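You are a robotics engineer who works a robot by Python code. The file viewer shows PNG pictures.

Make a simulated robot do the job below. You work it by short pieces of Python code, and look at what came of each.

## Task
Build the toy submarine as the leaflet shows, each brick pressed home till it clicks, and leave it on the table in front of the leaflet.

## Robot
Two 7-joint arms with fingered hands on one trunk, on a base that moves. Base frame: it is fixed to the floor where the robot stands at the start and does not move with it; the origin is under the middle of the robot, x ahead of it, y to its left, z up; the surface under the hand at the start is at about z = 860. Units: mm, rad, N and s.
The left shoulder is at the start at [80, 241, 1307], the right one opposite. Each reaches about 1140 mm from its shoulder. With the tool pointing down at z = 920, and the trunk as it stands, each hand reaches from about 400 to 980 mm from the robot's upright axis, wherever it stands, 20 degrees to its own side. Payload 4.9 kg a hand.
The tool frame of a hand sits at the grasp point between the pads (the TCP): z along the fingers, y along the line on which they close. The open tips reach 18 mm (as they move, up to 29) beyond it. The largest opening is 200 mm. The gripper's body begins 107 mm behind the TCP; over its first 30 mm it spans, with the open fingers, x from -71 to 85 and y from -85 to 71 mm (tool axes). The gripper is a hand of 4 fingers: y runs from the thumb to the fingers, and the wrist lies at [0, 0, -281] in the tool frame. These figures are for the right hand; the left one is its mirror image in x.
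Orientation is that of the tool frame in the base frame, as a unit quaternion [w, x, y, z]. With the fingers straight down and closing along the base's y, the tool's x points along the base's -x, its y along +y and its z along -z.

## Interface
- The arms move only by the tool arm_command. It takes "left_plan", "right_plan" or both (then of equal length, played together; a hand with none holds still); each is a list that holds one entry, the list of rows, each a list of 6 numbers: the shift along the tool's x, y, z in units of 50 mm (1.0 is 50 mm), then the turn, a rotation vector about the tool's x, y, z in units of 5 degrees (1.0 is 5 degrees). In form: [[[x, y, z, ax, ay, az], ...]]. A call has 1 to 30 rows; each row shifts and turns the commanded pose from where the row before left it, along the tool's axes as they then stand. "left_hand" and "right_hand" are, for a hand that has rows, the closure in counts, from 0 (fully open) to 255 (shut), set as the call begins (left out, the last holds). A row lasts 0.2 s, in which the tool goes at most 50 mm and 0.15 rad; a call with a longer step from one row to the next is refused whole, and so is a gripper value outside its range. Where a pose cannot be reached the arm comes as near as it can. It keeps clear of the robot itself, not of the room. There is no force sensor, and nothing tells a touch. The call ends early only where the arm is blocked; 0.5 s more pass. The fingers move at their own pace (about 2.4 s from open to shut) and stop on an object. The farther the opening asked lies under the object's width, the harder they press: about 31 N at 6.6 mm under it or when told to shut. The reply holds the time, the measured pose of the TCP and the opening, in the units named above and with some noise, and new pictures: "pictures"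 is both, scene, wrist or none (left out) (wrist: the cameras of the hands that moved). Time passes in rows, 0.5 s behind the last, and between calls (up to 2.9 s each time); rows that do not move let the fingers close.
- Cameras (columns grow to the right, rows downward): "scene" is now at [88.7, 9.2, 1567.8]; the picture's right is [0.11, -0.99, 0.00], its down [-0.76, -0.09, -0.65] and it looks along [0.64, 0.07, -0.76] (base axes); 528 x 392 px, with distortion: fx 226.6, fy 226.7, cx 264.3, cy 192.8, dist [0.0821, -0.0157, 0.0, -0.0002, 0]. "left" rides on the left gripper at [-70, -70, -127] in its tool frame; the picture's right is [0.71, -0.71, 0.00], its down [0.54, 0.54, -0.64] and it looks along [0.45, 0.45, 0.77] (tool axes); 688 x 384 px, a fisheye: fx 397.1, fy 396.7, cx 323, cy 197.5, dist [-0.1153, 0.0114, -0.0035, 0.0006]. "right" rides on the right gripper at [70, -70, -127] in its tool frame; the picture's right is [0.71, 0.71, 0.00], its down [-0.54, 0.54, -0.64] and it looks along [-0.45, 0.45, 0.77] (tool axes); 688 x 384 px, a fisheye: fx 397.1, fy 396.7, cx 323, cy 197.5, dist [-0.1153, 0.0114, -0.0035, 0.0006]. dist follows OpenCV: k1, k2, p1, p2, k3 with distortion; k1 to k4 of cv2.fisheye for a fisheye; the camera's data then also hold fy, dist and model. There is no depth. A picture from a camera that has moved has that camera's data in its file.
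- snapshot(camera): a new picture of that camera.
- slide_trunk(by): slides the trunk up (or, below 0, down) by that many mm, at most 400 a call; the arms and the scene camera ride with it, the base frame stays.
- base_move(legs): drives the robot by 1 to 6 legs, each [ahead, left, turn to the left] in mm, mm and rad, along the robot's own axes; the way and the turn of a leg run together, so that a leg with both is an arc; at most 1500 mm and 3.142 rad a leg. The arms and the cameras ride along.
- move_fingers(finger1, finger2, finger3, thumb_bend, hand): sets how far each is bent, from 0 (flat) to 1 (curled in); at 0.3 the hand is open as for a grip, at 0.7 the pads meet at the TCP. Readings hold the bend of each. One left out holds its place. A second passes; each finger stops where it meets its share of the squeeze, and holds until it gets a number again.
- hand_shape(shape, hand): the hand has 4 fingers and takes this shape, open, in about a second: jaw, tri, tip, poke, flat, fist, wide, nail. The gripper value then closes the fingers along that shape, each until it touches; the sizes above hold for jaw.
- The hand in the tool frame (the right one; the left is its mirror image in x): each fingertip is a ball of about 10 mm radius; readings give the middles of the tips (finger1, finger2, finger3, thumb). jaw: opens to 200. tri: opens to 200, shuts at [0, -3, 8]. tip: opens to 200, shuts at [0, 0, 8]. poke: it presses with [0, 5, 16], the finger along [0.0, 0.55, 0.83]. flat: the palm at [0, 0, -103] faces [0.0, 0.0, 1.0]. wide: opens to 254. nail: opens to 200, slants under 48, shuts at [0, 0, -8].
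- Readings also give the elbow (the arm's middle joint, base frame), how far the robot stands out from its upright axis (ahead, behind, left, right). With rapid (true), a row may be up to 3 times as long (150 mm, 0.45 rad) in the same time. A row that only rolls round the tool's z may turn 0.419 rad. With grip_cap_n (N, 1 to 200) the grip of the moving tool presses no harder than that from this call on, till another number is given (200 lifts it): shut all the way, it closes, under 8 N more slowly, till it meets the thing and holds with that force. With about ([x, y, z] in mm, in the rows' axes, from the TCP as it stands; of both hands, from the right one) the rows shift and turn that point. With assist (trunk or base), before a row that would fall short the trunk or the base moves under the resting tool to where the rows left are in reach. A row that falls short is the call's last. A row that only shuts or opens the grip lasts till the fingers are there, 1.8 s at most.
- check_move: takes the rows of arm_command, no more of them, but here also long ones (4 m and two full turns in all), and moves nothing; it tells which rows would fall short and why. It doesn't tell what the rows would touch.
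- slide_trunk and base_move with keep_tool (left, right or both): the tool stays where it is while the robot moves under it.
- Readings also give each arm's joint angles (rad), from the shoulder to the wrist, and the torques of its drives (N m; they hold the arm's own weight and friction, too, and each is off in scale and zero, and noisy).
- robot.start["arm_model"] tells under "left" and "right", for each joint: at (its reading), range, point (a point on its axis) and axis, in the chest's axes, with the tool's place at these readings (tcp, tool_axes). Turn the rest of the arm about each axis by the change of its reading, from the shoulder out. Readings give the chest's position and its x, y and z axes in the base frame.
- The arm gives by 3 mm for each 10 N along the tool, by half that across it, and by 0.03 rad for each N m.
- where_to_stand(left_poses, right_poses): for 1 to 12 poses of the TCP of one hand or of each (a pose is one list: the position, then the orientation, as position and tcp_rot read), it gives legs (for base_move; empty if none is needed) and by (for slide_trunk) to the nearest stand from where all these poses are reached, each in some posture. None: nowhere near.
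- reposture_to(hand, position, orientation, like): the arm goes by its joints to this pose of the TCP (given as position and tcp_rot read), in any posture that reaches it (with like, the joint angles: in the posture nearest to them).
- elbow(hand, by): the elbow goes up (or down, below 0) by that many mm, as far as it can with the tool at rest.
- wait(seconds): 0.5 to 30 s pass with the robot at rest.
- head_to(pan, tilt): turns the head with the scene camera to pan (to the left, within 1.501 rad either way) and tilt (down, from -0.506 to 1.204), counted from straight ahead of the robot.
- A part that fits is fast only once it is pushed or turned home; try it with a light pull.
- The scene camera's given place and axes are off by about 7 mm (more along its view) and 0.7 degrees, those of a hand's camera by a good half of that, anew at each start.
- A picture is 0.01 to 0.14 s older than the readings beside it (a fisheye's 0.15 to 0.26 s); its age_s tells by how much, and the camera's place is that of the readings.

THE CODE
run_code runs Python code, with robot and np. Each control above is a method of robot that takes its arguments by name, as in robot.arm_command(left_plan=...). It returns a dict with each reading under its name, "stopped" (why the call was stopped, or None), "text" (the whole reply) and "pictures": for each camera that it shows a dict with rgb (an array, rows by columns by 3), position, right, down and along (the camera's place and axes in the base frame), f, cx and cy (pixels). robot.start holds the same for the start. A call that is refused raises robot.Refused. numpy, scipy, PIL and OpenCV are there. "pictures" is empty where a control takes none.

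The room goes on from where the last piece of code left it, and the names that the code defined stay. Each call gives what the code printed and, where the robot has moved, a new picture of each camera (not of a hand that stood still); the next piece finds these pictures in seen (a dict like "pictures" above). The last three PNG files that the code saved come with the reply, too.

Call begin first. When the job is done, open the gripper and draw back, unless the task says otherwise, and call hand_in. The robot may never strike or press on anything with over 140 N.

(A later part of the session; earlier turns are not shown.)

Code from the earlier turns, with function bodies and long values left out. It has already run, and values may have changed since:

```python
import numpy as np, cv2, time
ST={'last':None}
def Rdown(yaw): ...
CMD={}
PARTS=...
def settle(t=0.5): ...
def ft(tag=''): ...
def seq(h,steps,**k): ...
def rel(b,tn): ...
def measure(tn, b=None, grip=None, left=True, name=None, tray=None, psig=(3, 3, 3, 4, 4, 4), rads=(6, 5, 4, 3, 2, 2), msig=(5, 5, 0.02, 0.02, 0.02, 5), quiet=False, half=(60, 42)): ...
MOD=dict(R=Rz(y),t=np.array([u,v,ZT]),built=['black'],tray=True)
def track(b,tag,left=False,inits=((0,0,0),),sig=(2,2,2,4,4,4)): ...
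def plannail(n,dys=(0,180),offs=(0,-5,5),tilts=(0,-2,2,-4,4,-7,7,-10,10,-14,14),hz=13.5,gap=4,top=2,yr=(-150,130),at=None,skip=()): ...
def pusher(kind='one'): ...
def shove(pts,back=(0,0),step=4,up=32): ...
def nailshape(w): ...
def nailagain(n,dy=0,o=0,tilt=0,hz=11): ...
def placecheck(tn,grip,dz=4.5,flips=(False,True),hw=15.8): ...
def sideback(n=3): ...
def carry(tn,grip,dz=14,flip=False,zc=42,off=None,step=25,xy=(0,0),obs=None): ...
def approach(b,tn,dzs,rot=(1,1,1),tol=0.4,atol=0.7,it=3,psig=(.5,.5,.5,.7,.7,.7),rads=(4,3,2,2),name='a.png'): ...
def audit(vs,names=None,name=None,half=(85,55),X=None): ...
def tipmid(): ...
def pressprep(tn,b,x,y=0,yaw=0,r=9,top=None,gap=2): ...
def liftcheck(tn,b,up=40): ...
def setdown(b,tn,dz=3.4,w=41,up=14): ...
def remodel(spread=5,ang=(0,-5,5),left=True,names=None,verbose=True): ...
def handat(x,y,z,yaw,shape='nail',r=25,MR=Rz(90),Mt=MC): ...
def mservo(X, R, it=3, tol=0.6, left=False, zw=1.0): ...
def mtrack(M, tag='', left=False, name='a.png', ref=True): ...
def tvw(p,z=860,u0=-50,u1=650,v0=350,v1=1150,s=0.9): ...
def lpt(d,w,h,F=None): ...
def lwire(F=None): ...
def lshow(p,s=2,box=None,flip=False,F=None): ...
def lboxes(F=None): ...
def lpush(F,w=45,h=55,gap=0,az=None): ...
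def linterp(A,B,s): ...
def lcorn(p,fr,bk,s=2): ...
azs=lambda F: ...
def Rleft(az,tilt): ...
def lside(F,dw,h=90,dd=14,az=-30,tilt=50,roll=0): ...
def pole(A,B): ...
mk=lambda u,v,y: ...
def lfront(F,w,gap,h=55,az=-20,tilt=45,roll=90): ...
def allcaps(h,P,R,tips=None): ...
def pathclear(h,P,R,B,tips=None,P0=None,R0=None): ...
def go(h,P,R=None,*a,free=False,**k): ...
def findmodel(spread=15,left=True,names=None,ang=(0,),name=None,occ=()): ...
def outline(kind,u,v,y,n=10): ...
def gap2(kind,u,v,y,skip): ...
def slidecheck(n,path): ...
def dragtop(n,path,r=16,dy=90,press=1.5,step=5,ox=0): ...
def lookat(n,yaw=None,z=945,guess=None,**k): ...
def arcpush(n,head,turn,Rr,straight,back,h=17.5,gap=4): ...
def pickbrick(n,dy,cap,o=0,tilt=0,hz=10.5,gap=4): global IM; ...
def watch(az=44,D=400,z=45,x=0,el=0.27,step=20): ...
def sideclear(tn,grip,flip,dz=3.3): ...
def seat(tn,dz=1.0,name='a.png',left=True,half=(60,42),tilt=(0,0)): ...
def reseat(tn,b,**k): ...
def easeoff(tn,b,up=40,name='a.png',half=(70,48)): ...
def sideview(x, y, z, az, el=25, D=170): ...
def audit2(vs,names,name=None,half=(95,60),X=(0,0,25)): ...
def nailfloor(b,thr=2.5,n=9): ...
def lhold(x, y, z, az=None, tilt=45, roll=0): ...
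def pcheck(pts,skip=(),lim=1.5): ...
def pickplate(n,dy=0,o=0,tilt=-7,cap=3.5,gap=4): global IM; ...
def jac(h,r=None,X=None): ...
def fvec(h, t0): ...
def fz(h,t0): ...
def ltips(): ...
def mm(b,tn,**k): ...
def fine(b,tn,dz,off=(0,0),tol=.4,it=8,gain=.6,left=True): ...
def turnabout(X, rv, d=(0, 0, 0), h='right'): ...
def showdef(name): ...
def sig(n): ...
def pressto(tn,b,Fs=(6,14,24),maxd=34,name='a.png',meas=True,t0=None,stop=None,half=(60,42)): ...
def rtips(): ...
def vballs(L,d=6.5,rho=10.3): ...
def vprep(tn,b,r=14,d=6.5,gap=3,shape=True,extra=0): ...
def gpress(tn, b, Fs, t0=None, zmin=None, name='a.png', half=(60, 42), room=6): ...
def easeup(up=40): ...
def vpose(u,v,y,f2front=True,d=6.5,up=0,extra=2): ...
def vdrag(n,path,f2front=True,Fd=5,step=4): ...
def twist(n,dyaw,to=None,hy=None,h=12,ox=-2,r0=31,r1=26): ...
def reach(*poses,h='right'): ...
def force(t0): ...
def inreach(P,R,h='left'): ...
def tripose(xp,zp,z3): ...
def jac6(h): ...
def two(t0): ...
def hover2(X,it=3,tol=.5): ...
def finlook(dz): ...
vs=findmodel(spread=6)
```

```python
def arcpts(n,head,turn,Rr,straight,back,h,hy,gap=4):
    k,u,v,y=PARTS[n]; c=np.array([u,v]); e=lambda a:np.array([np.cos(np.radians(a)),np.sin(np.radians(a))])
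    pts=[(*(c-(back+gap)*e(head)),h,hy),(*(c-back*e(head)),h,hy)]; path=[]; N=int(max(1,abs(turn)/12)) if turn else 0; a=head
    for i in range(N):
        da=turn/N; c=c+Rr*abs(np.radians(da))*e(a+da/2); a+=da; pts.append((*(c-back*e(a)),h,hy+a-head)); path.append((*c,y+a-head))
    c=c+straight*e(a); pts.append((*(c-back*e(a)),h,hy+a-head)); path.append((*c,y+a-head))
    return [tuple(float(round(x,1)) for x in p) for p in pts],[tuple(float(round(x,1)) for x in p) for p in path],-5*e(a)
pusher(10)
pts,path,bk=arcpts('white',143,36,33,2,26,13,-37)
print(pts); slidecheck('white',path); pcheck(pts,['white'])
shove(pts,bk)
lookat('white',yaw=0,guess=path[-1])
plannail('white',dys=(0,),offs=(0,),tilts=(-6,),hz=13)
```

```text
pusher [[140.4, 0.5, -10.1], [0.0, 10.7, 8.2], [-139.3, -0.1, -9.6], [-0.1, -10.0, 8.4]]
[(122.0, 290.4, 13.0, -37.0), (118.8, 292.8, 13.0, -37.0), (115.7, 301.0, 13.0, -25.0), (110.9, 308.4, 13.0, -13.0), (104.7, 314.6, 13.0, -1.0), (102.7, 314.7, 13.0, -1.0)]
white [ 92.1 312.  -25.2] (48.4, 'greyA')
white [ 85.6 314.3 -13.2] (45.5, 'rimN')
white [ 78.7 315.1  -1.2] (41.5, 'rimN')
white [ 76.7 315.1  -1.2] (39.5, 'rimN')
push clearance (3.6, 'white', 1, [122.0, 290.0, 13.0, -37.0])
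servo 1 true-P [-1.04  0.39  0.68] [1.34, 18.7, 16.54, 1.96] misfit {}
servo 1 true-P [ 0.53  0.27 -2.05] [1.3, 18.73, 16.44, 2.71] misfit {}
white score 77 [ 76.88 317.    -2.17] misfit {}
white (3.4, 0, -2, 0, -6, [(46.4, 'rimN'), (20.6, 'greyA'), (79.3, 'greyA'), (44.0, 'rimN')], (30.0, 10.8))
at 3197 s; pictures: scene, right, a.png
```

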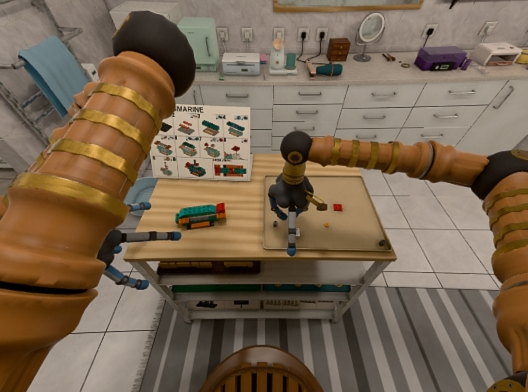

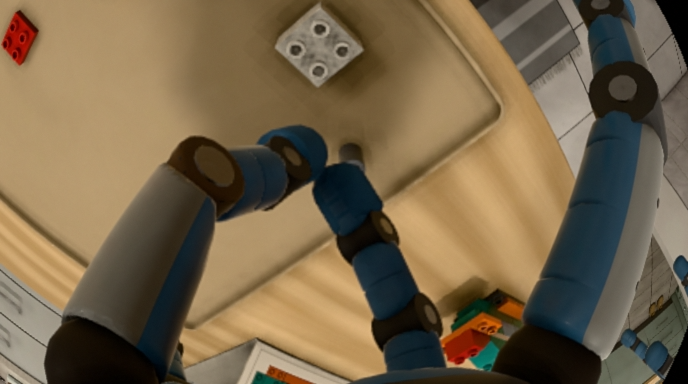

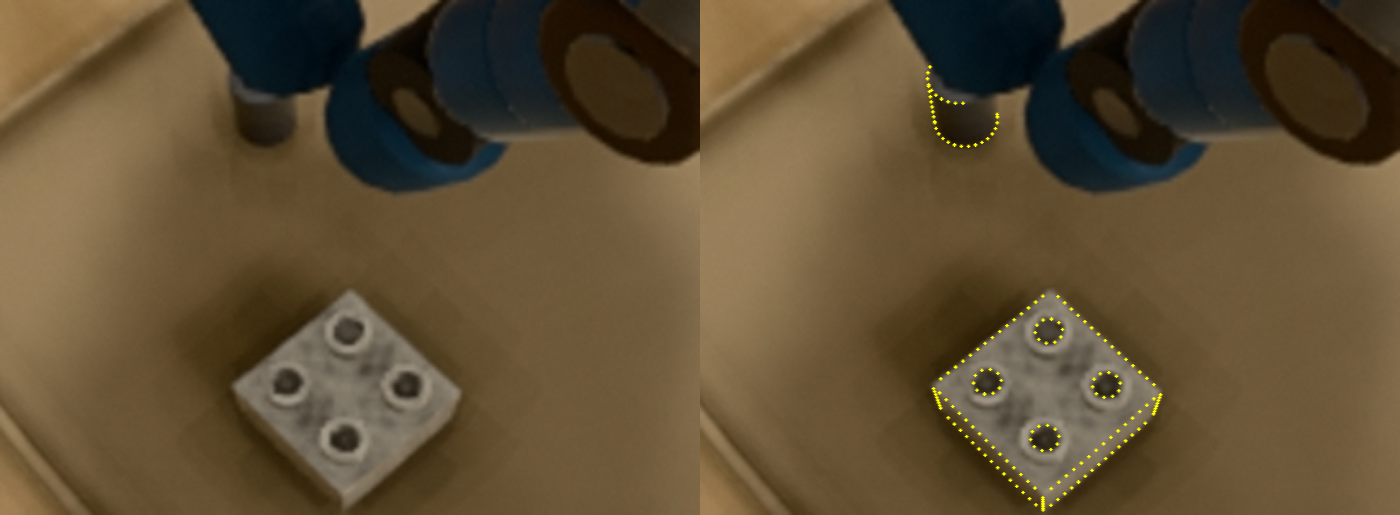

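```python
b=pickbrick('white',0,3.5,o=0,tilt=-6,hz=13)
seq('right',[[0,0,6]]+[[0,0,10]]*7); settle()
b=track(b,'lifted'); ft()
placecheck('tower',b.grip,flips=(0,)); sideclear('tower',b.grip,0)
```

```text
fit {('r0', 'white'): (74, 0.27), ('r0', 'tray'): (167, 0.19)}
white at [ 77.08 316.8  865.5 ] [-0.   -0.   -2.39] moved [ 0.21 -0.19 -0.22] | hand -cmd [-1.93 -2.54  0.61] dp [-0.61 -0.31 -0.16  0.01  0.02 -0.05]
servo 1 true-P [-1.43 -0.19 -0.12] [1.24, 17.68, 15.8, 1.94] misfit {}
servo 1 true-P [-0.   -0.19  0.25] [1.41, 17.67, 15.92, 2.58] misfit {}
open t 3210.3 sc 25 z 0.0 in tool [1.38 0.93 5.22] rot 0 tips [30.3 -8.2] [-29.   -8.3] ball h 13.6 J [17.67, 15.92]
pinch t 3212.1 sc 19 z 0.0 in tool [ 0.98 -0.55  5.24] rot [-0.57 -0.27  0.01] tips [23.  -8.5] [-23.6  -7.5] ball h 13.2 J [17.42, 15.95]
 3212.1 nail 27.2 [0.16, 0.71, 0.16, 0.59] [[130.7, -0.3, -1.0], [0.2, 23.0, -8.5], [-130.5, 0.1, -1.2], [0.8, -23.6, -7.5]]
up t 3213.0 sc 22 z 6.6 in tool [ 1.46 -0.82  4.86] rot [-0.36  0.41 -0.08] tips [23.  -8.5] [-23.6  -7.5] ball h 19.5 J [16.9, 15.52]
wait t 3214.1 sc 28 z 10.8 in tool [ 1.8  -0.94  4.51] rot [-0.53  0.83 -0.05] tips [23.  -8.5] [-23.6  -7.5] ball h 23.4 J [17.24, 15.67]
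wait2 t 3215.6 sc 27 z 10.8 in tool [ 1.9  -1.15  4.29] rot [-0.32  0.81  0.01] tips [23.  -8.5] [-23.6  -7.5] ball h 23.1 J [17.4, 15.6]
lifted t 3218.1 sc 44 z 86.0 in tool [ 1.66 -1.33  4.56] rot [2.16 0.75 0.22] tips [23.1 -7.8] [-23.6  -7.5] ball h 98.3 J [18.08, 16.16]
 3218.1 nail 26.8 [0.17, 0.7, 0.17, 0.59] [[128.9, 1.4, -0.4], [-0.5, 23.1, -7.8], [-129.1, 0.1, -1.0], [0.8, -23.6, -7.5]]
tower 0 [  2.03  -6.46 100.12] [[(14.3, 'Mfin'), (5.3, 'Mtop'), (53.3, 'MslF'), (3.1, 'Mtop')], [(23.9, 'Mfin'), (9.8, 'Mtop'), (62.7, 'MslF'), (7.1, 'Mtop')]]
side clearance [(13.7, 'Mfin'), (52.7, 'MslF')]
at 3218 s; pictures: scene, right, b.png
```

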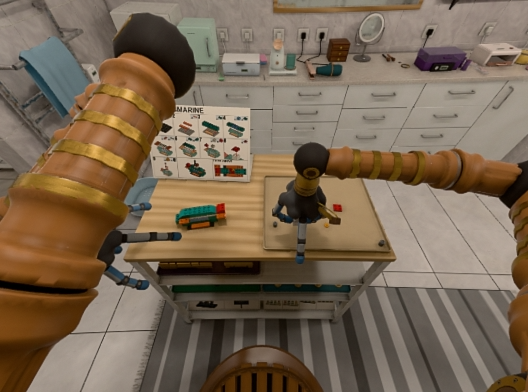

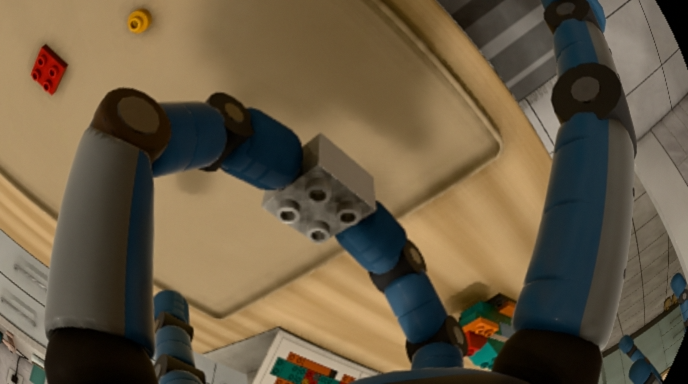

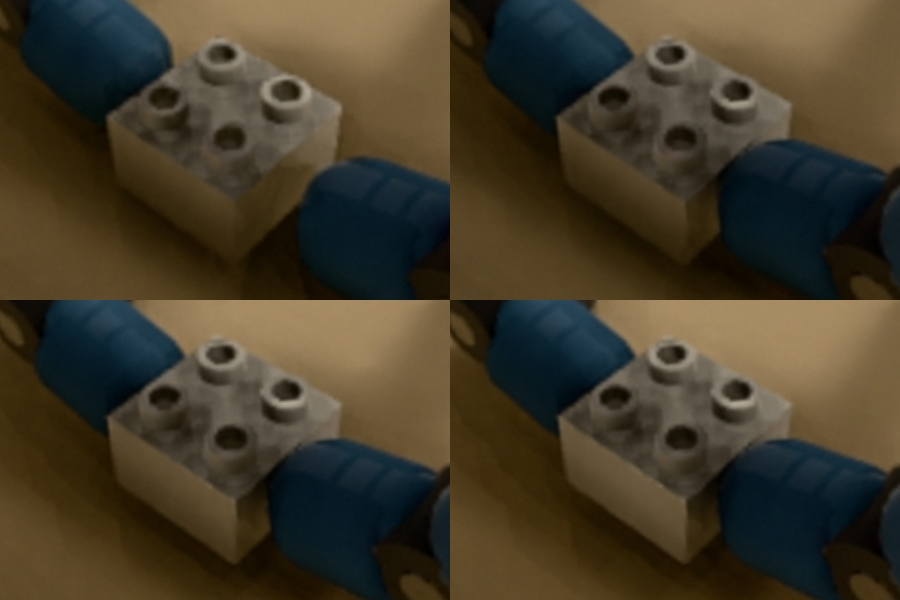

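```python
watch(44,400,x=0,z=72)
ST['off']=np.array([0,-1.,0])
b=carry('tower',b.grip,dz=22,flip=0,zc=110,step=18)
b=measure('tower',grip=b.grip,quiet=True,psig=(1.5,1.5,1.5,3,3,2),rads=(4,3,2,2))
b=approach(b,'tower',((14,0,0),(7.5,0,0)),it=2)
b=fine(b,'tower',6,tol=.4,it=4)
```

```text
left err [0.46 1.4  4.1 ] [(75.0, 'table', 'th')]
tower off [-0.68  2.96 21.72] ang [ 0.97 -0.01  0.08] | in tool [ 1.86 -1.42  4.51] | model moved [-0.36 -0.49  0.08] | J [24.68, 17.59] cmd z-true 0.3
tower off [-0.67  3.   21.76] ang [ 1.28 -0.1   0.19] | in tool [ 1.84 -1.36  4.51] | model moved [ 0.02 -0.04  0.  ] | J [24.68, 17.59] cmd z-true 0.3
tower off [-0.16  0.32 14.1 ] ang [0.36 0.29 0.05] | in tool [ 1.87 -1.59  4.53] | model moved [ 0.4  -0.31 -0.01] | J [24.51, 17.44] cmd z-true 0.2
tower off [-0.92  0.01  7.47] ang [ 0.3  -0.16  0.08] | in tool [ 1.89 -1.6   4.47] | model moved [ 0.04  0.39 -0.08] | J [24.24, 17.78] cmd z-true 0.2
tower off [-0.69 -0.58  6.91] ang [ 0.46 -0.09  0.23] | in tool [ 1.87 -1.58  4.46] | model moved [ 0.19 -1.05 -0.1 ] | J [24.43, 17.63] cmd z-true 0.8
tower off [0.13 0.35 6.52] ang [ 0.51 -0.22  0.25] | in tool [ 1.82 -1.5   4.54] | model moved [-0.16  0.18  0.05] | J [24.26, 17.36] cmd z-true 0.6
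at 3232 s; pictures: scene, right, left, a.png
```

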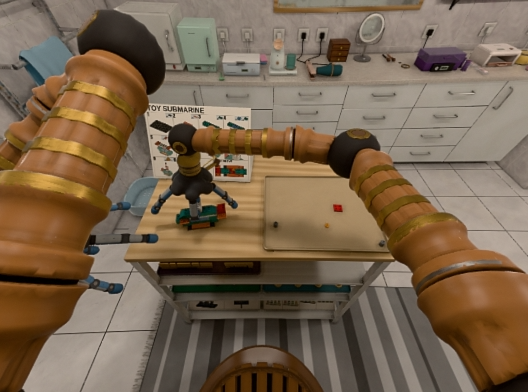

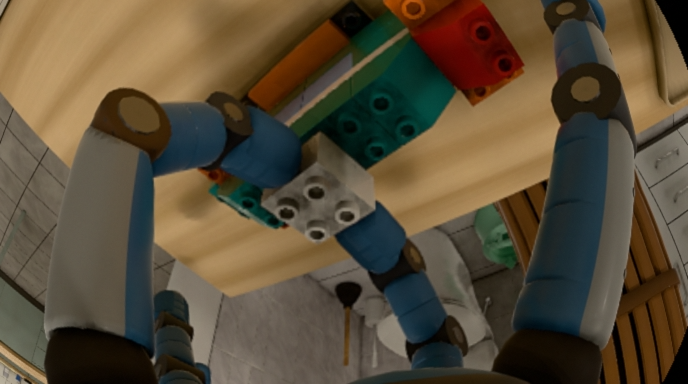

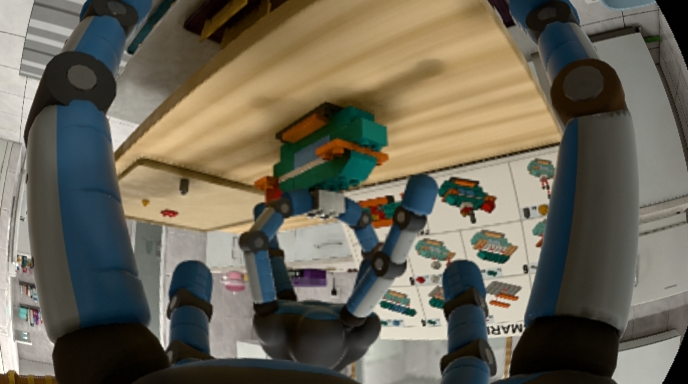

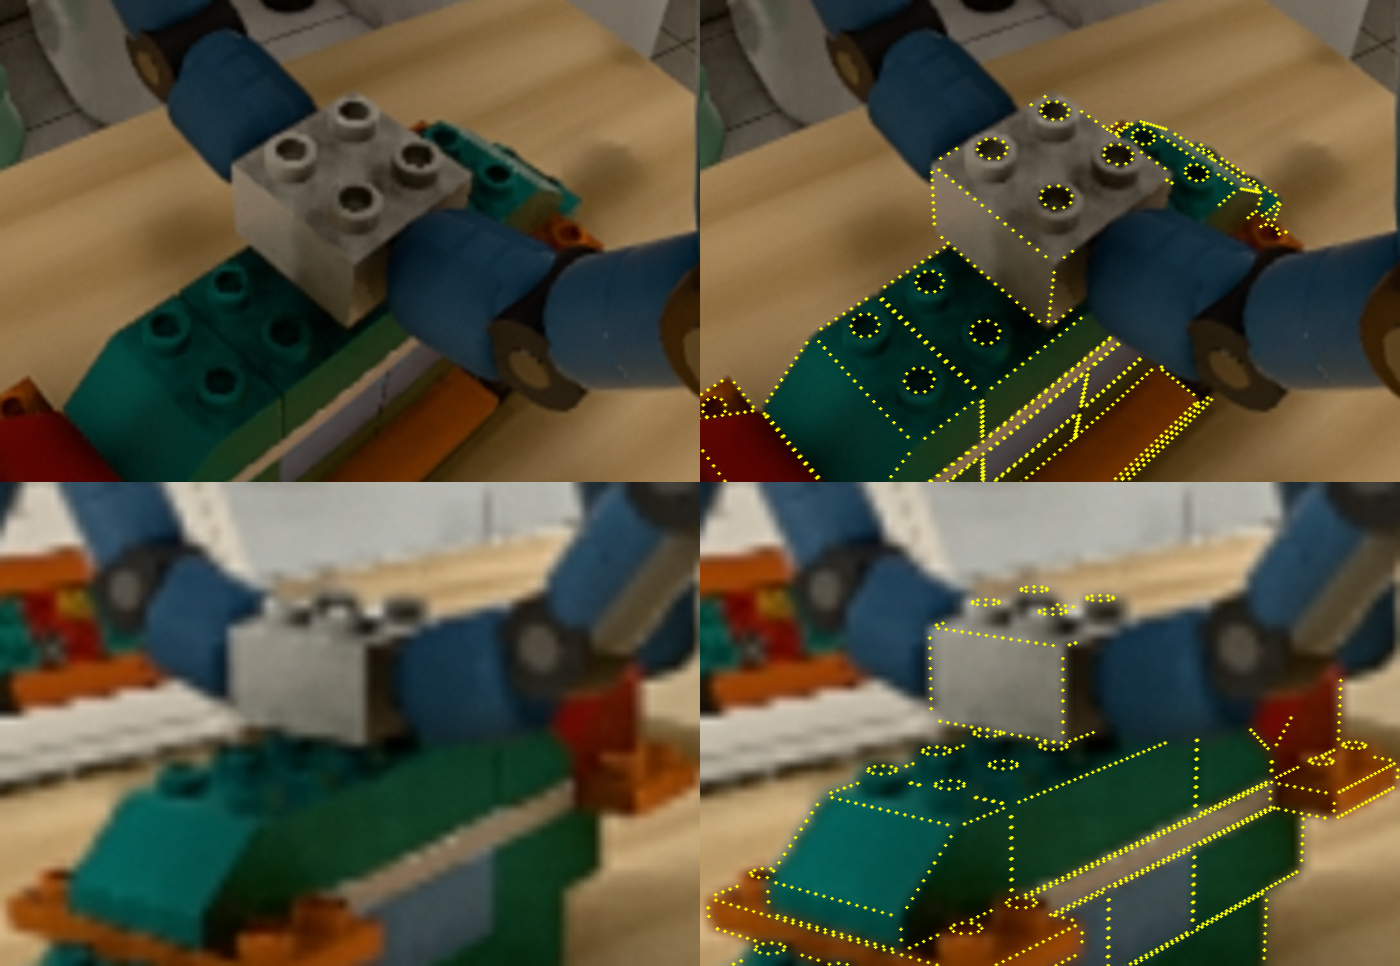

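```python
b=setdown(b,'tower',dz=3.0,w=41,up=20)
t,e=rel(b,'tower'); assert np.abs(t[:2]).max()<.8 and t[2]<4.6
b=pressprep('tower',b,0,0,yaw=0,r=9,gap=0)
b=gpress('tower',b,(8,18,28),room=8)
```

```text
tower off [0.61 0.17 4.57] ang [ 0.65 -0.08  0.25] | in tool [ 1.93 -1.59  4.3 ] | model moved [-0.55 -0.43  0.  ] | J [23.89, 16.66] cmd z-true -0.7
tower off [ 0.04 -0.23  3.45] ang [-0.59 -0.11 -0.4 ] | in tool [ 3.79 -1.29 23.4 ] | model moved [-0.6   1.22  0.32] | J [24.15, 17.31] cmd z-true 1.2
[0.0, 0.69, 0.0, 0.7] f2 [-0.1, 11.6, 8.9] th [0.0, -9.4, 7.9]
tower off [-0.14 -0.24  3.38] ang [-0.9   0.24 -0.34] | in tool [ 0.19  0.51 57.24] | model moved [ 0.26 -0.21 -0.04] | J [24.95, 17.17] cmd z-true 1.7
tower off [-0.24 -0.34  3.48] ang [-0.69  0.6  -0.3 ] | in tool [-1.54  0.   43.3 ] | model moved [-0.04 -0.05  0.02] | J [25.03, 16.93] cmd z-true 0.8
tower off [-0.2  -0.31  3.55] ang [-0.71  0.52 -0.16] | in tool [-0.38  0.22 42.56] | model moved [ 0.56  0.26 -0.04] | J [24.88, 16.68] cmd z-true 0.7
tower off [-0.23 -0.29  3.49] ang [-1.    0.47 -0.41] | in tool [-0.42 -0.36 42.47] | model moved [-1.09 -0.04 -0.13] | J [24.69, 16.55] cmd z-true 0.9
tips at [ -1.07   0.11 108.21]
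tower off [-0.17  0.18  2.32] ang [-6.28  0.97  0.27] | in tool [ 0.3   2.55 39.18] | model moved [-1.31 -0.64 -0.13] | J [21.61, 13.5] cmd z-true -2.8
   down 8.2 F 8.5 room 8.8 thumb [ -0.26 -12.08 101.95] f2 [ -0.06   6.21 104.62]
tower off [-0.23 -0.48  0.37] ang [-1.44  1.03 -0.13] | in tool [ 0.96  4.17 36.22] | model moved [-3.16 -0.83 -0.07] | J [18.97, 10.78] cmd z-true -5.5
   down 15.7 F 15.9 room 3.6 thumb [  0.14 -14.56  98.78] f2 [  0.52   1.34 101.59]
tower off [-0.11 -0.26  0.46] ang [-0.47  1.    0.21] | in tool [ 1.12  5.22 36.22] | model moved [ 1.01 -0.23 -0.08] | J [14.64, 5.99] cmd z-true -10.6
   down 20.7 F 28.5 room 3.7 thumb [  0.39 -15.35  98.89] f2 [  1.87   0.45 102.08]
at 3257 s; pictures: scene, right, a.png
```

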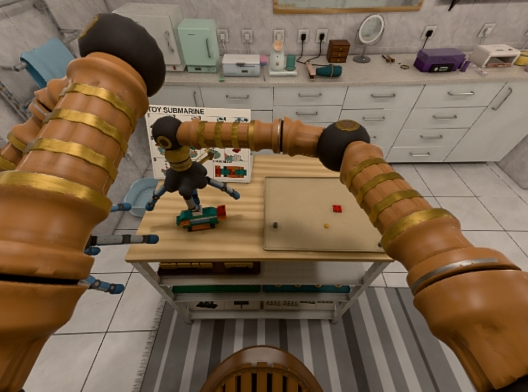

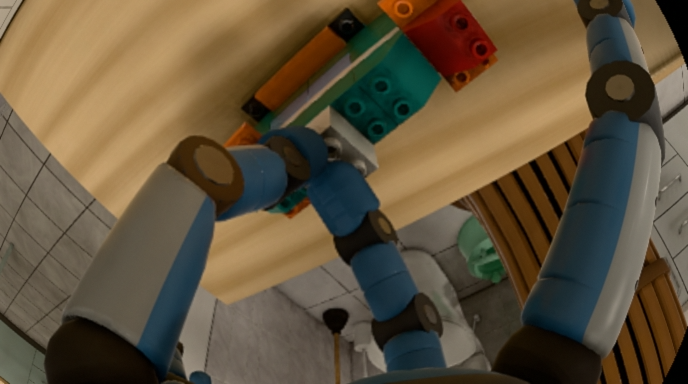

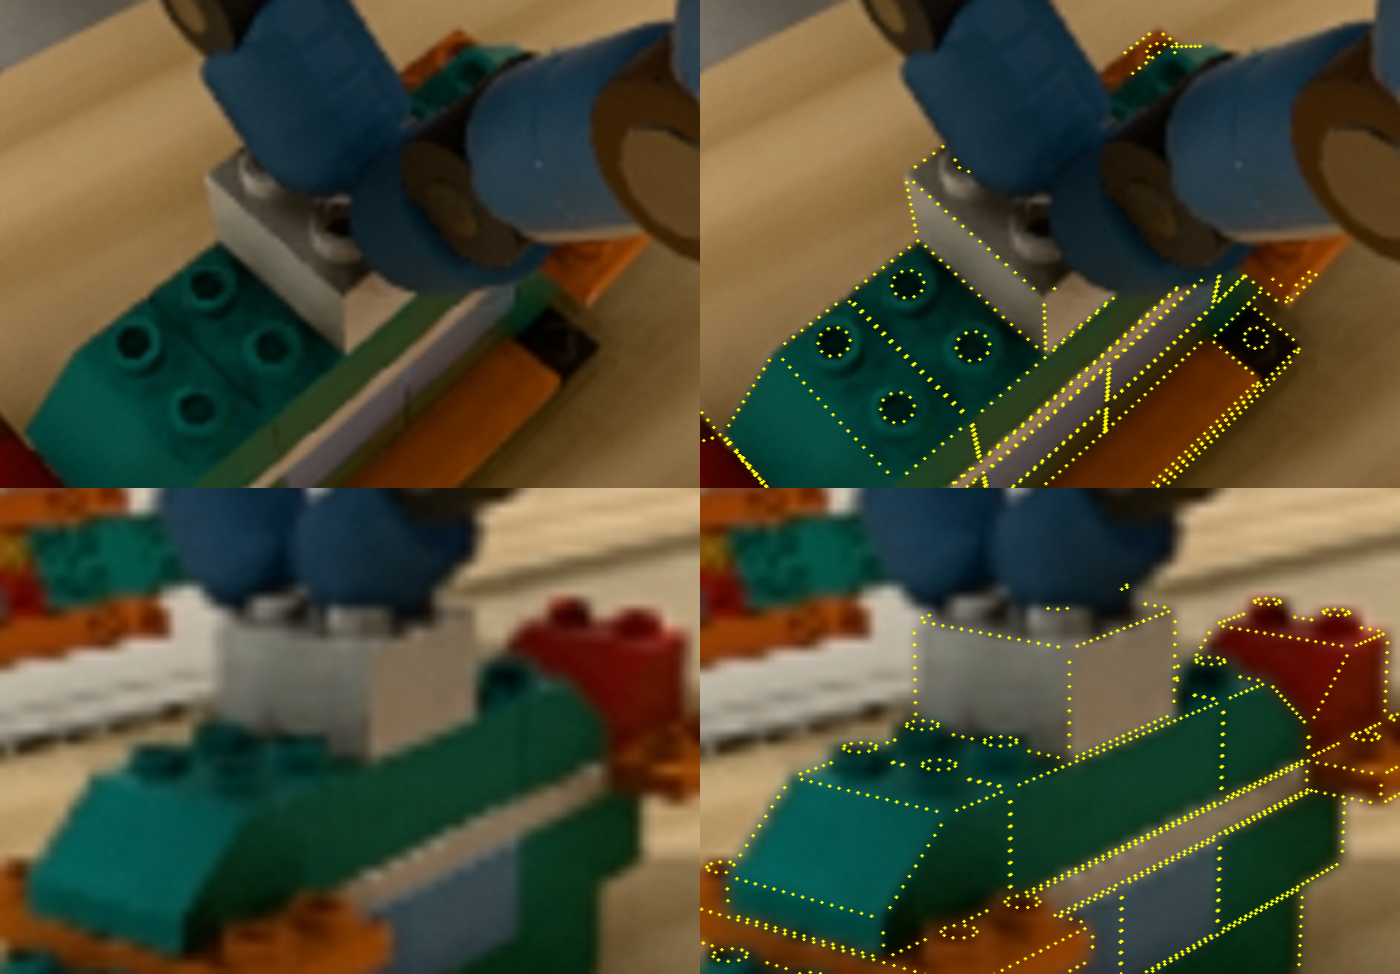

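```python
easeup(35)
go('right',CMD['right'][0]+MOD['R']@[15,0,0],quiet=True); settle()
vs=findmodel(spread=8)
b=seat('tower',0.2,half=(60,42))
```

```text
model scores [75, 71, 59, 54] final 90 moved [-6.08 -1.26] at [130.39 660.25 860.77] yaw 100.6
tower off [ 0.14 -0.2  -0.04] ang [-1.09  0.14 -0.14] | in tool [15.78  8.92 73.89] | model moved [-0.04 -0.14 -0.  ] | J [25.16, 17.17] cmd z-true 0.9
at 3265 s; pictures: scene, right, a.png
```

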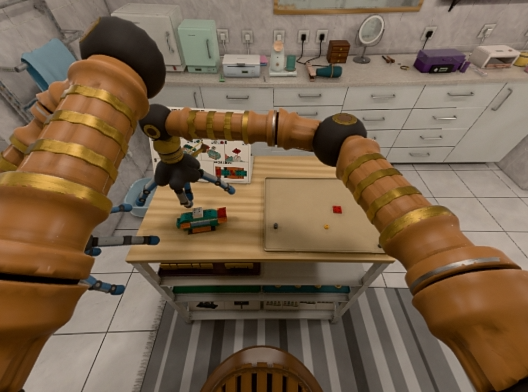

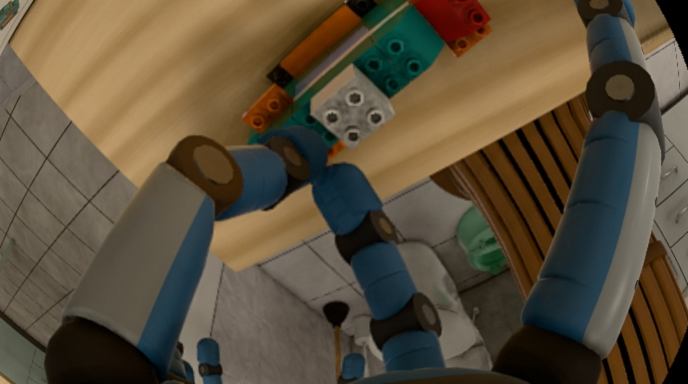

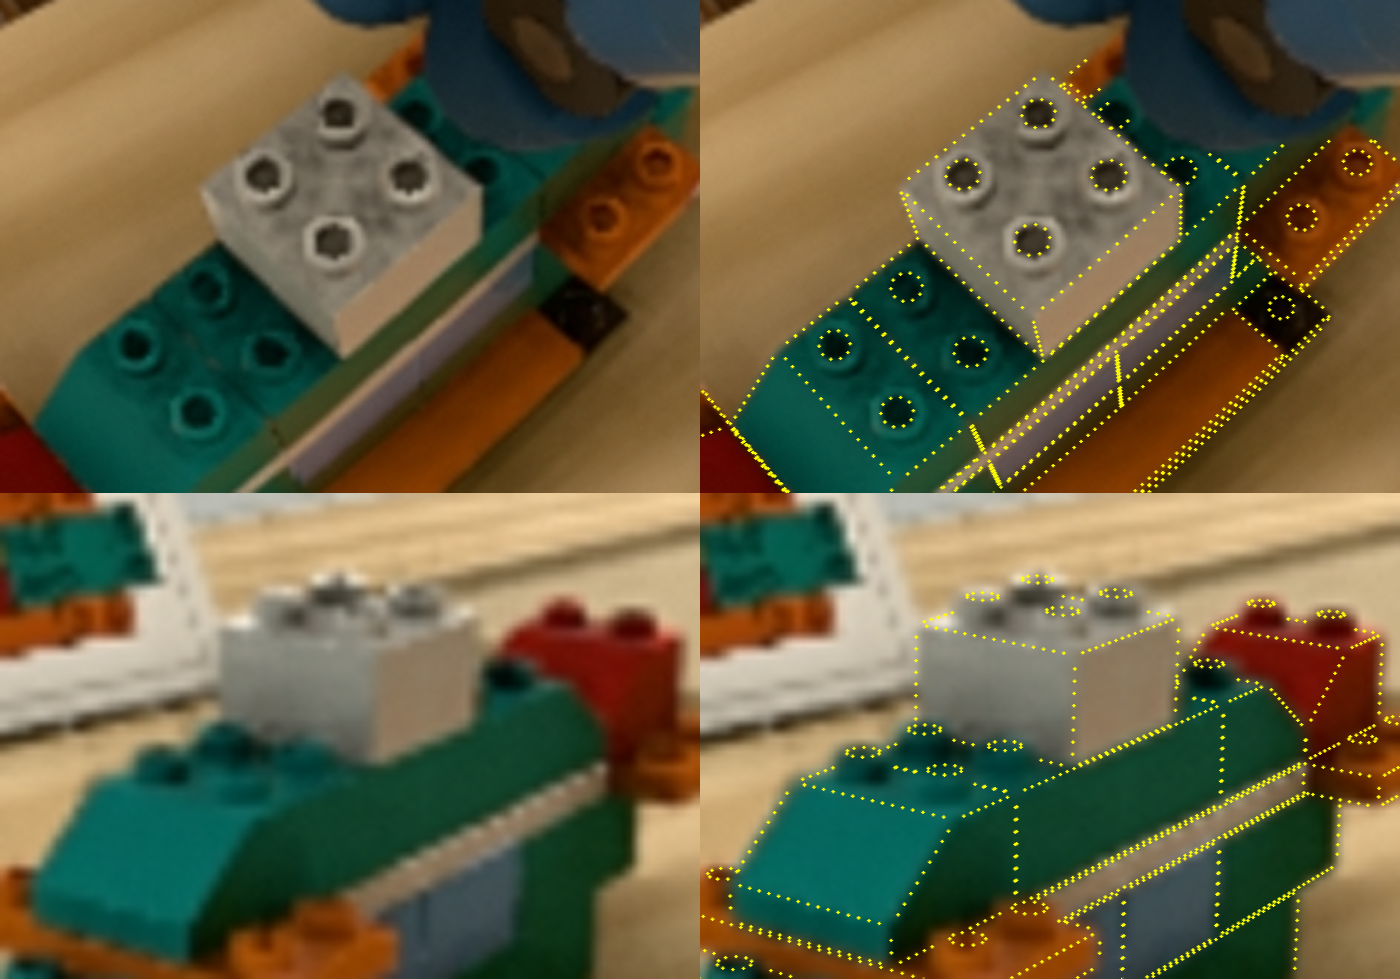

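```python
MOD['built'].append('tower')
go('right',CMD['right'][0]+[0,0,10],quiet=True,step=25)
go('right',[160,400,1020],Rdown(85),quiet=True)
pusher(10)
lookat('rplate',yaw=85)
y=PARTS['rplate'][3]
pts,path,bk=arcpts('rplate',y-90,0,0,60,24.5,12,y+90)
print(pts); slidecheck('rplate',path); pcheck(pts,['rplate'])
shove(pts,bk)
lookat('rplate',yaw=85,guess=path[-1])
plannail('rplate',dys=(90,),offs=(0,),tilts=(-6,-7),hz=13.5)
```

```text
pusher [[139.8, -0.2, -10.4], [-0.6, 10.5, 8.9], [-140.0, -0.2, -9.8], [0.0, -10.4, 7.3]]
rplate score 57 [200.1  137.87  -4.77] misfit {}
[(202.5, 166.3, 12.0, 85.2), (202.1, 162.3, 12.0, 85.2), (197.2, 102.5, 12.0, 85.2)]
rplate [195.1  78.1  -4.8] (60.3, 'rimR')
push clearance (2.1, 'rplate', 3, [202.0, 166.0, 12.0, 85.0])
servo 1 true-P [ 0.24 -0.8  -0.65] [1.32, 21.38, 17.57, 0.8] misfit {}
servo 1 true-P [ 0.18 -0.59  0.77] [1.13, 21.28, 17.3, 1.06] misfit {}
rplate score 63 [194.66  75.26  -4.49] misfit {}
rplate (3.4, 90, 86, 0, -6, [(29.3, 'rimR'), (65.4, 'rimR'), (69.1, 'yellow'), (60.2, 'rimR')], (29.7, 11.3))
rplate (3.3, 90, 86, 0, -7, [(28.7, 'rimR'), (65.4, 'rimR'), (69.4, 'yellow'), (60.0, 'rimR')], (28.6, 13.6))
at 3288 s; pictures: scene, right, a.png
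```

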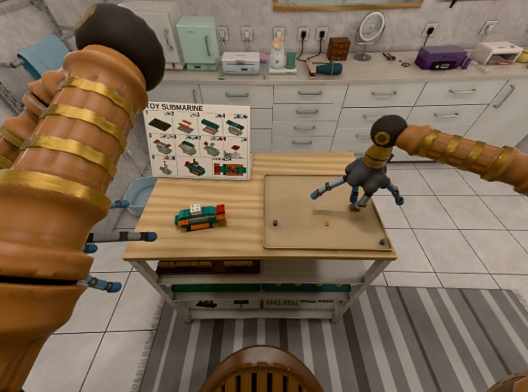

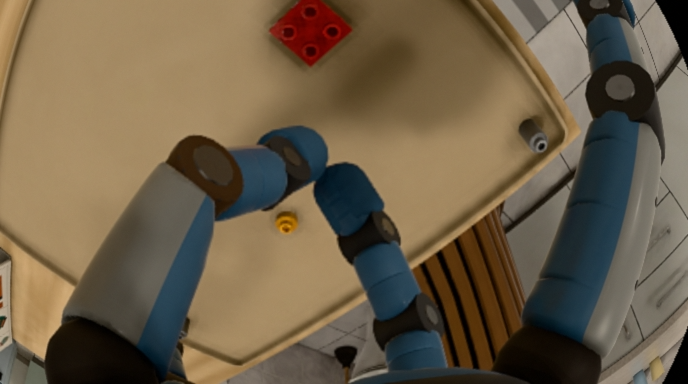

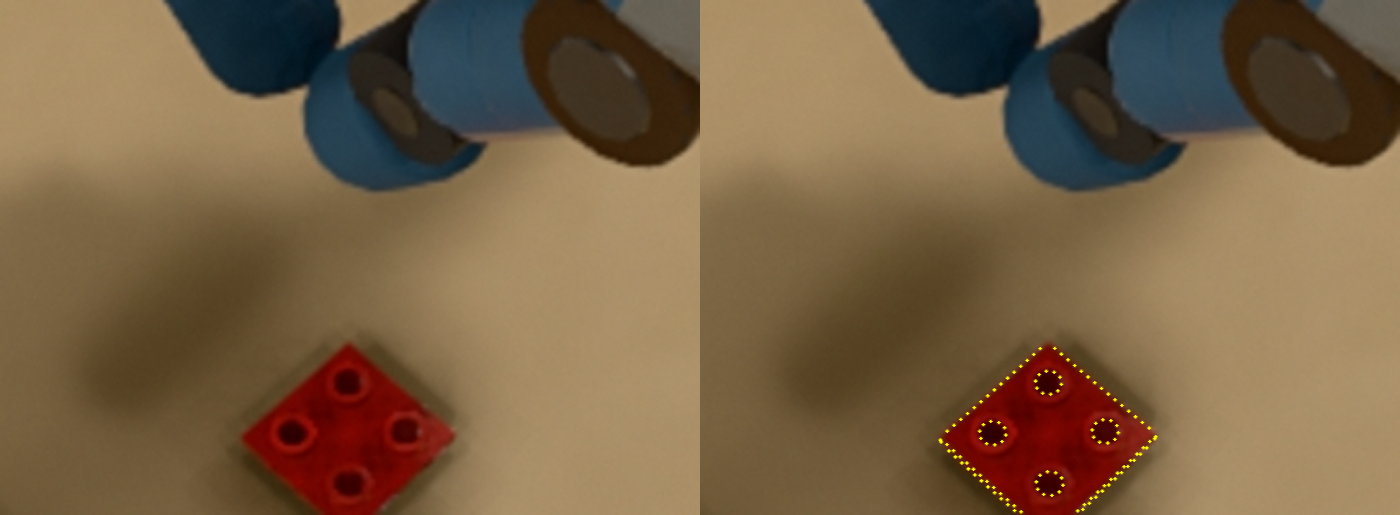

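```python
PARTS['rplate'][3]+=90
b=pickplate('rplate',dy=0,tilt=-6)
seq('right',[[0,0,4],[0,0,6]]+[[0,0,8]]*3); settle()
b=track(b,'lifted'); ft()
placecheck('lid',b.grip,flips=(0,)); sideclear('lid',b.grip,0)
```

```text
fit {('r0', 'rplate'): (107, 0.25), ('r0', 'tray'): (103, 0.28)}
rplate at [194.49  75.37 865.5 ] [-0.    0.   85.38] moved [-0.17  0.11 -0.13] | hand -cmd [-3.43 -4.72  0.51] dp [-0.65 -0.61  0.46  0.01 -0.01  0.08]
servo 1 true-P [-0.54  1.1   0.02] [1.22, 21.43, 17.42, 1.35] misfit {}
servo 2 true-P [-0.72 -0.67 -0.31] [1.06, 20.85, 17.43, 1.18] misfit {}
open t 3302.6 sc 45 z 0.0 in tool [ 0.5  -1.27  3.72] rot 0 tips [29. -8.] [-30.2  -8.2] ball h 11.8 J [20.85, 17.43]
down F 4.6 t 3304.7 sc 45 z 0.0 in tool [ 1.81 -0.57  1.23] rot [ 0.06 -0.    0.08] tips [29. -8.] [-30.2  -8.2] ball h 9.4 J [20.06, 15.54]
pinch t 3306.5 sc 22 z -0.1 in tool [ 0.92 -0.15  0.96] rot [ 0.24 -0.16  0.06] tips [22.4 -9.5] [-22.7  -8.6] ball h 9.9 J [20.08, 15.63]
up t 3307.5 sc 21 z 1.6 in tool [0.9  0.31 4.78] rot [-1.29 -1.19  0.05] tips [22.4 -9.5] [-22.  -8.] ball h 15.2 J [20.7, 16.99]
wait t 3309.0 sc 23 z 3.9 in tool [1.11 0.3  4.72] rot [-0.48 -1.54 -0.59] tips [21.5 -8.5] [-22.  -8.] ball h 16.9 J [20.88, 17.36]
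wait2 t 3311.0 sc 24 z 3.8 in tool [1.12 0.16 4.82] rot [-0.34 -1.79 -0.57] tips [21.5 -8.5] [-22.  -8.] ball h 16.9 J [21.11, 17.61]
 3311.0 nail 25.3 [0.15, 0.71, 0.17, 0.6] [[129.8, -0.2, -0.1], [-0.2, 21.5, -8.5], [-129.0, -0.2, 0.5], [-0.3, -22.0, -8.0]]
lifted t 3312.9 sc 43 z 36.3 in tool [1.12 0.06 4.79] rot [-0.24 -1.19 -0.41] tips [21.5 -8.5] [-22.  -8.] ball h 49.4 J [20.74, 17.88]
 3312.9 nail 25.3 [0.15, 0.71, 0.17, 0.6] [[129.8, -0.2, -0.1], [-0.2, 21.5, -8.5], [-129.0, -0.2, 0.5], [-0.3, -22.0, -8.0]]
lid 0 [ -0.11  -4.59 100.45] [[(25.1, 'Mfin'), (3.5, 'Mtower'), (63.7, 'MslF'), (3.6, 'Mtower')], [(38.3, 'Mfin'), (8.5, 'Mtower'), (74.2, 'MslF'), (8.6, 'Mtower')]]
side clearance [(24.6, 'Mfin'), (62.2, 'MslF')]
at 3313 s; pictures: scene, right, b.png
```

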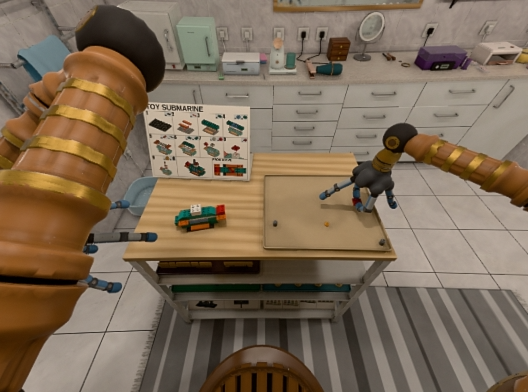

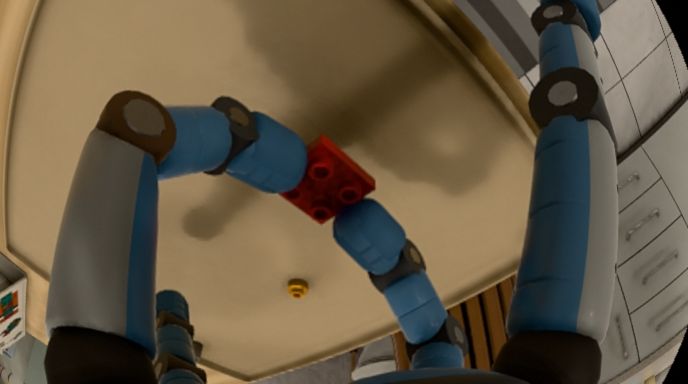

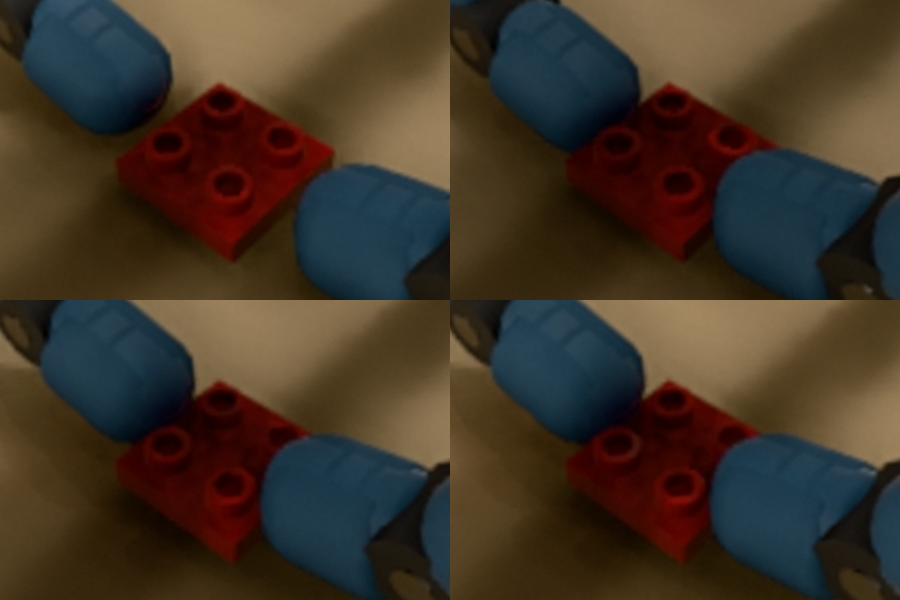

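```python
watch(44,400,x=0,z=82)
seq('right',[[0,0,6]]*4); b=track(b,'up2')
ST['off']=np.array([1,-1.,0])
b=carry('lid',b.grip,dz=20,flip=0,zc=118,step=14)
b=measure('lid',grip=b.grip,quiet=True,psig=(1.5,1.5,1.5,3,3,2),rads=(4,3,2,2),name='a.png',half=(50,36))
```

```text
left err [ 1.31 -0.22  2.7 ] [(84.5, 'table', 'th')]
up2 t 3314.6 sc 46 z 58.8 in tool [1.09 0.07 4.87] rot [-0.1  -1.05 -0.49] tips [21.5 -8.5] [-22.  -8.] ball h 71.9 J [20.8, 17.41]
lid off [-3.65  4.44 18.92] ang [-0.39  0.23 -0.12] | in tool [ 1.46 -0.09  4.59] | model moved [-0.24  0.1   0.05] | J [24.06, 17.87] cmd z-true 1.3
lid off [-3.77  4.29 19.07] ang [-0.73  0.45 -0.29] | in tool [ 1.56 -0.24  4.43] | model moved [ 0.05 -0.08 -0.01] | J [24.06, 17.87] cmd z-true 1.3
at 3328 s; pictures: scene, right, left, a.png
```

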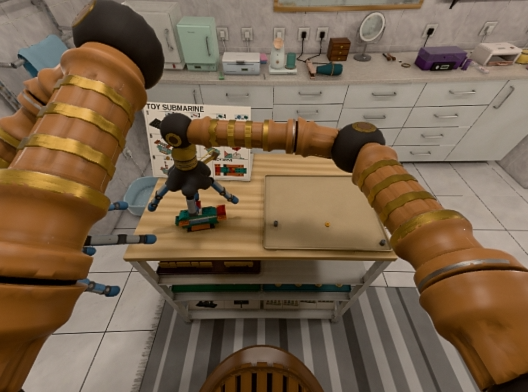

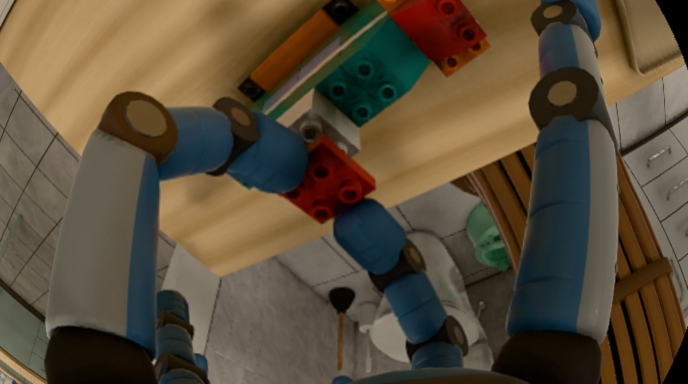

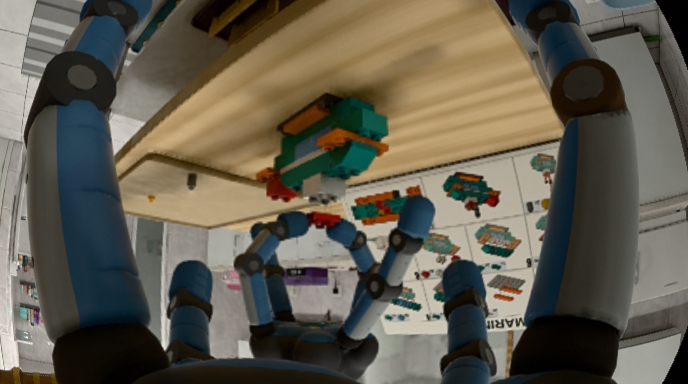

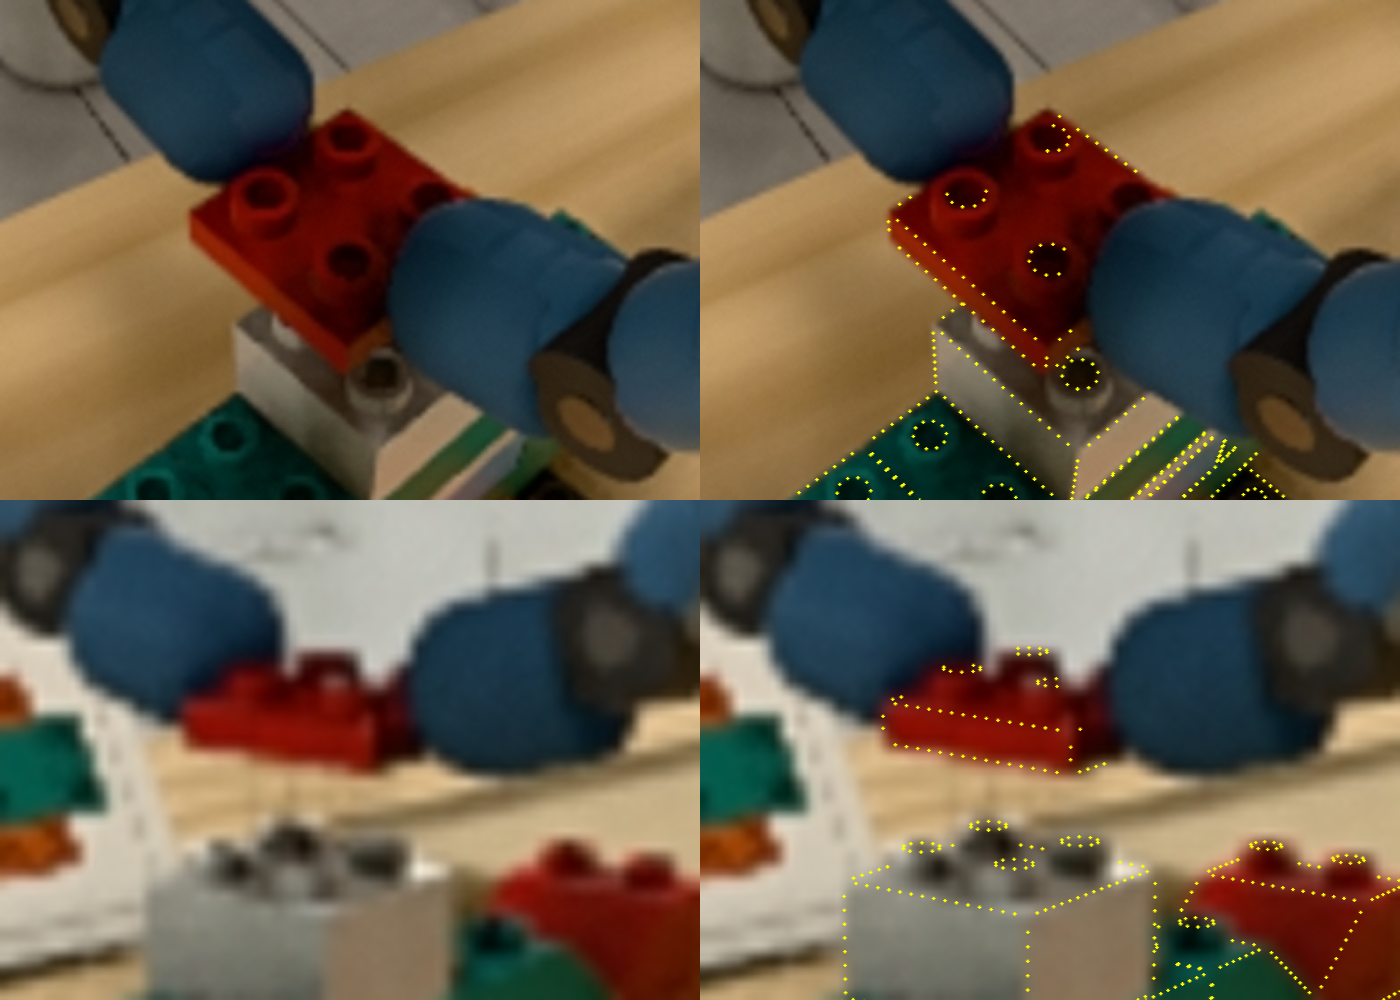

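```python
b=approach(b,'lid',((13,0,0),(7.5,0,0)),it=2)
b=fine(b,'lid',6,tol=.4,it=5)
t,e=rel(b,'lid'); assert np.abs(t[:2]).max()<.7 and np.abs(e).max()<1.6
b=setdown(b,'lid',dz=3.2,w=41,up=16)
```

```text
lid off [-0.71 -0.09 13.93] ang [-0.29  0.55 -0.35] | in tool [ 1.56 -0.23  4.46] | model moved [-0.28 -0.42 -0.17] | J [24.33, 17.79] cmd z-true 0.4
lid off [-0.09 -0.26 12.82] ang [-0.47 -0.06  0.07] | in tool [ 1.61 -0.33  4.38] | model moved [0.69 1.55 0.14] | J [24.15, 17.79] cmd z-true 1.0
lid off [-0.21  0.24  6.55] ang [-0.17  0.07  0.15] | in tool [ 1.52 -0.2   4.51] | model moved [-0.83 -1.1  -0.07] | J [23.94, 17.44] cmd z-true 1.8
lid off [-0.59  0.09  7.32] ang [-0.3   0.07  0.14] | in tool [ 1.58 -0.29  4.42] | model moved [ 0.15  0.57 -0.04] | J [24.24, 17.82] cmd z-true 1.7
lid off [-0.06 -0.2   6.89] ang [-0.33  0.01  0.13] | in tool [ 1.51 -0.21  4.51] | model moved [ 0.12 -0.03  0.02] | J [24.15, 17.92] cmd z-true 1.3
lid off [-0.07 -0.98  5.31] ang [-0.33 -0.15  0.22] | in tool [ 1.69 -0.39  4.15] | model moved [-0.42  0.15  0.04] | J [23.68, 17.06] cmd z-true -0.5
lid off [-0.18 -0.33  4.05] ang [-0.62  0.22 -0.11] | in tool [ 3.66 -0.56 18.07] | model moved [ 1.4  -0.77  0.16] | J [24.16, 17.8] cmd z-true 2.7
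at 3338 s; pictures: scene, right, a.png
```

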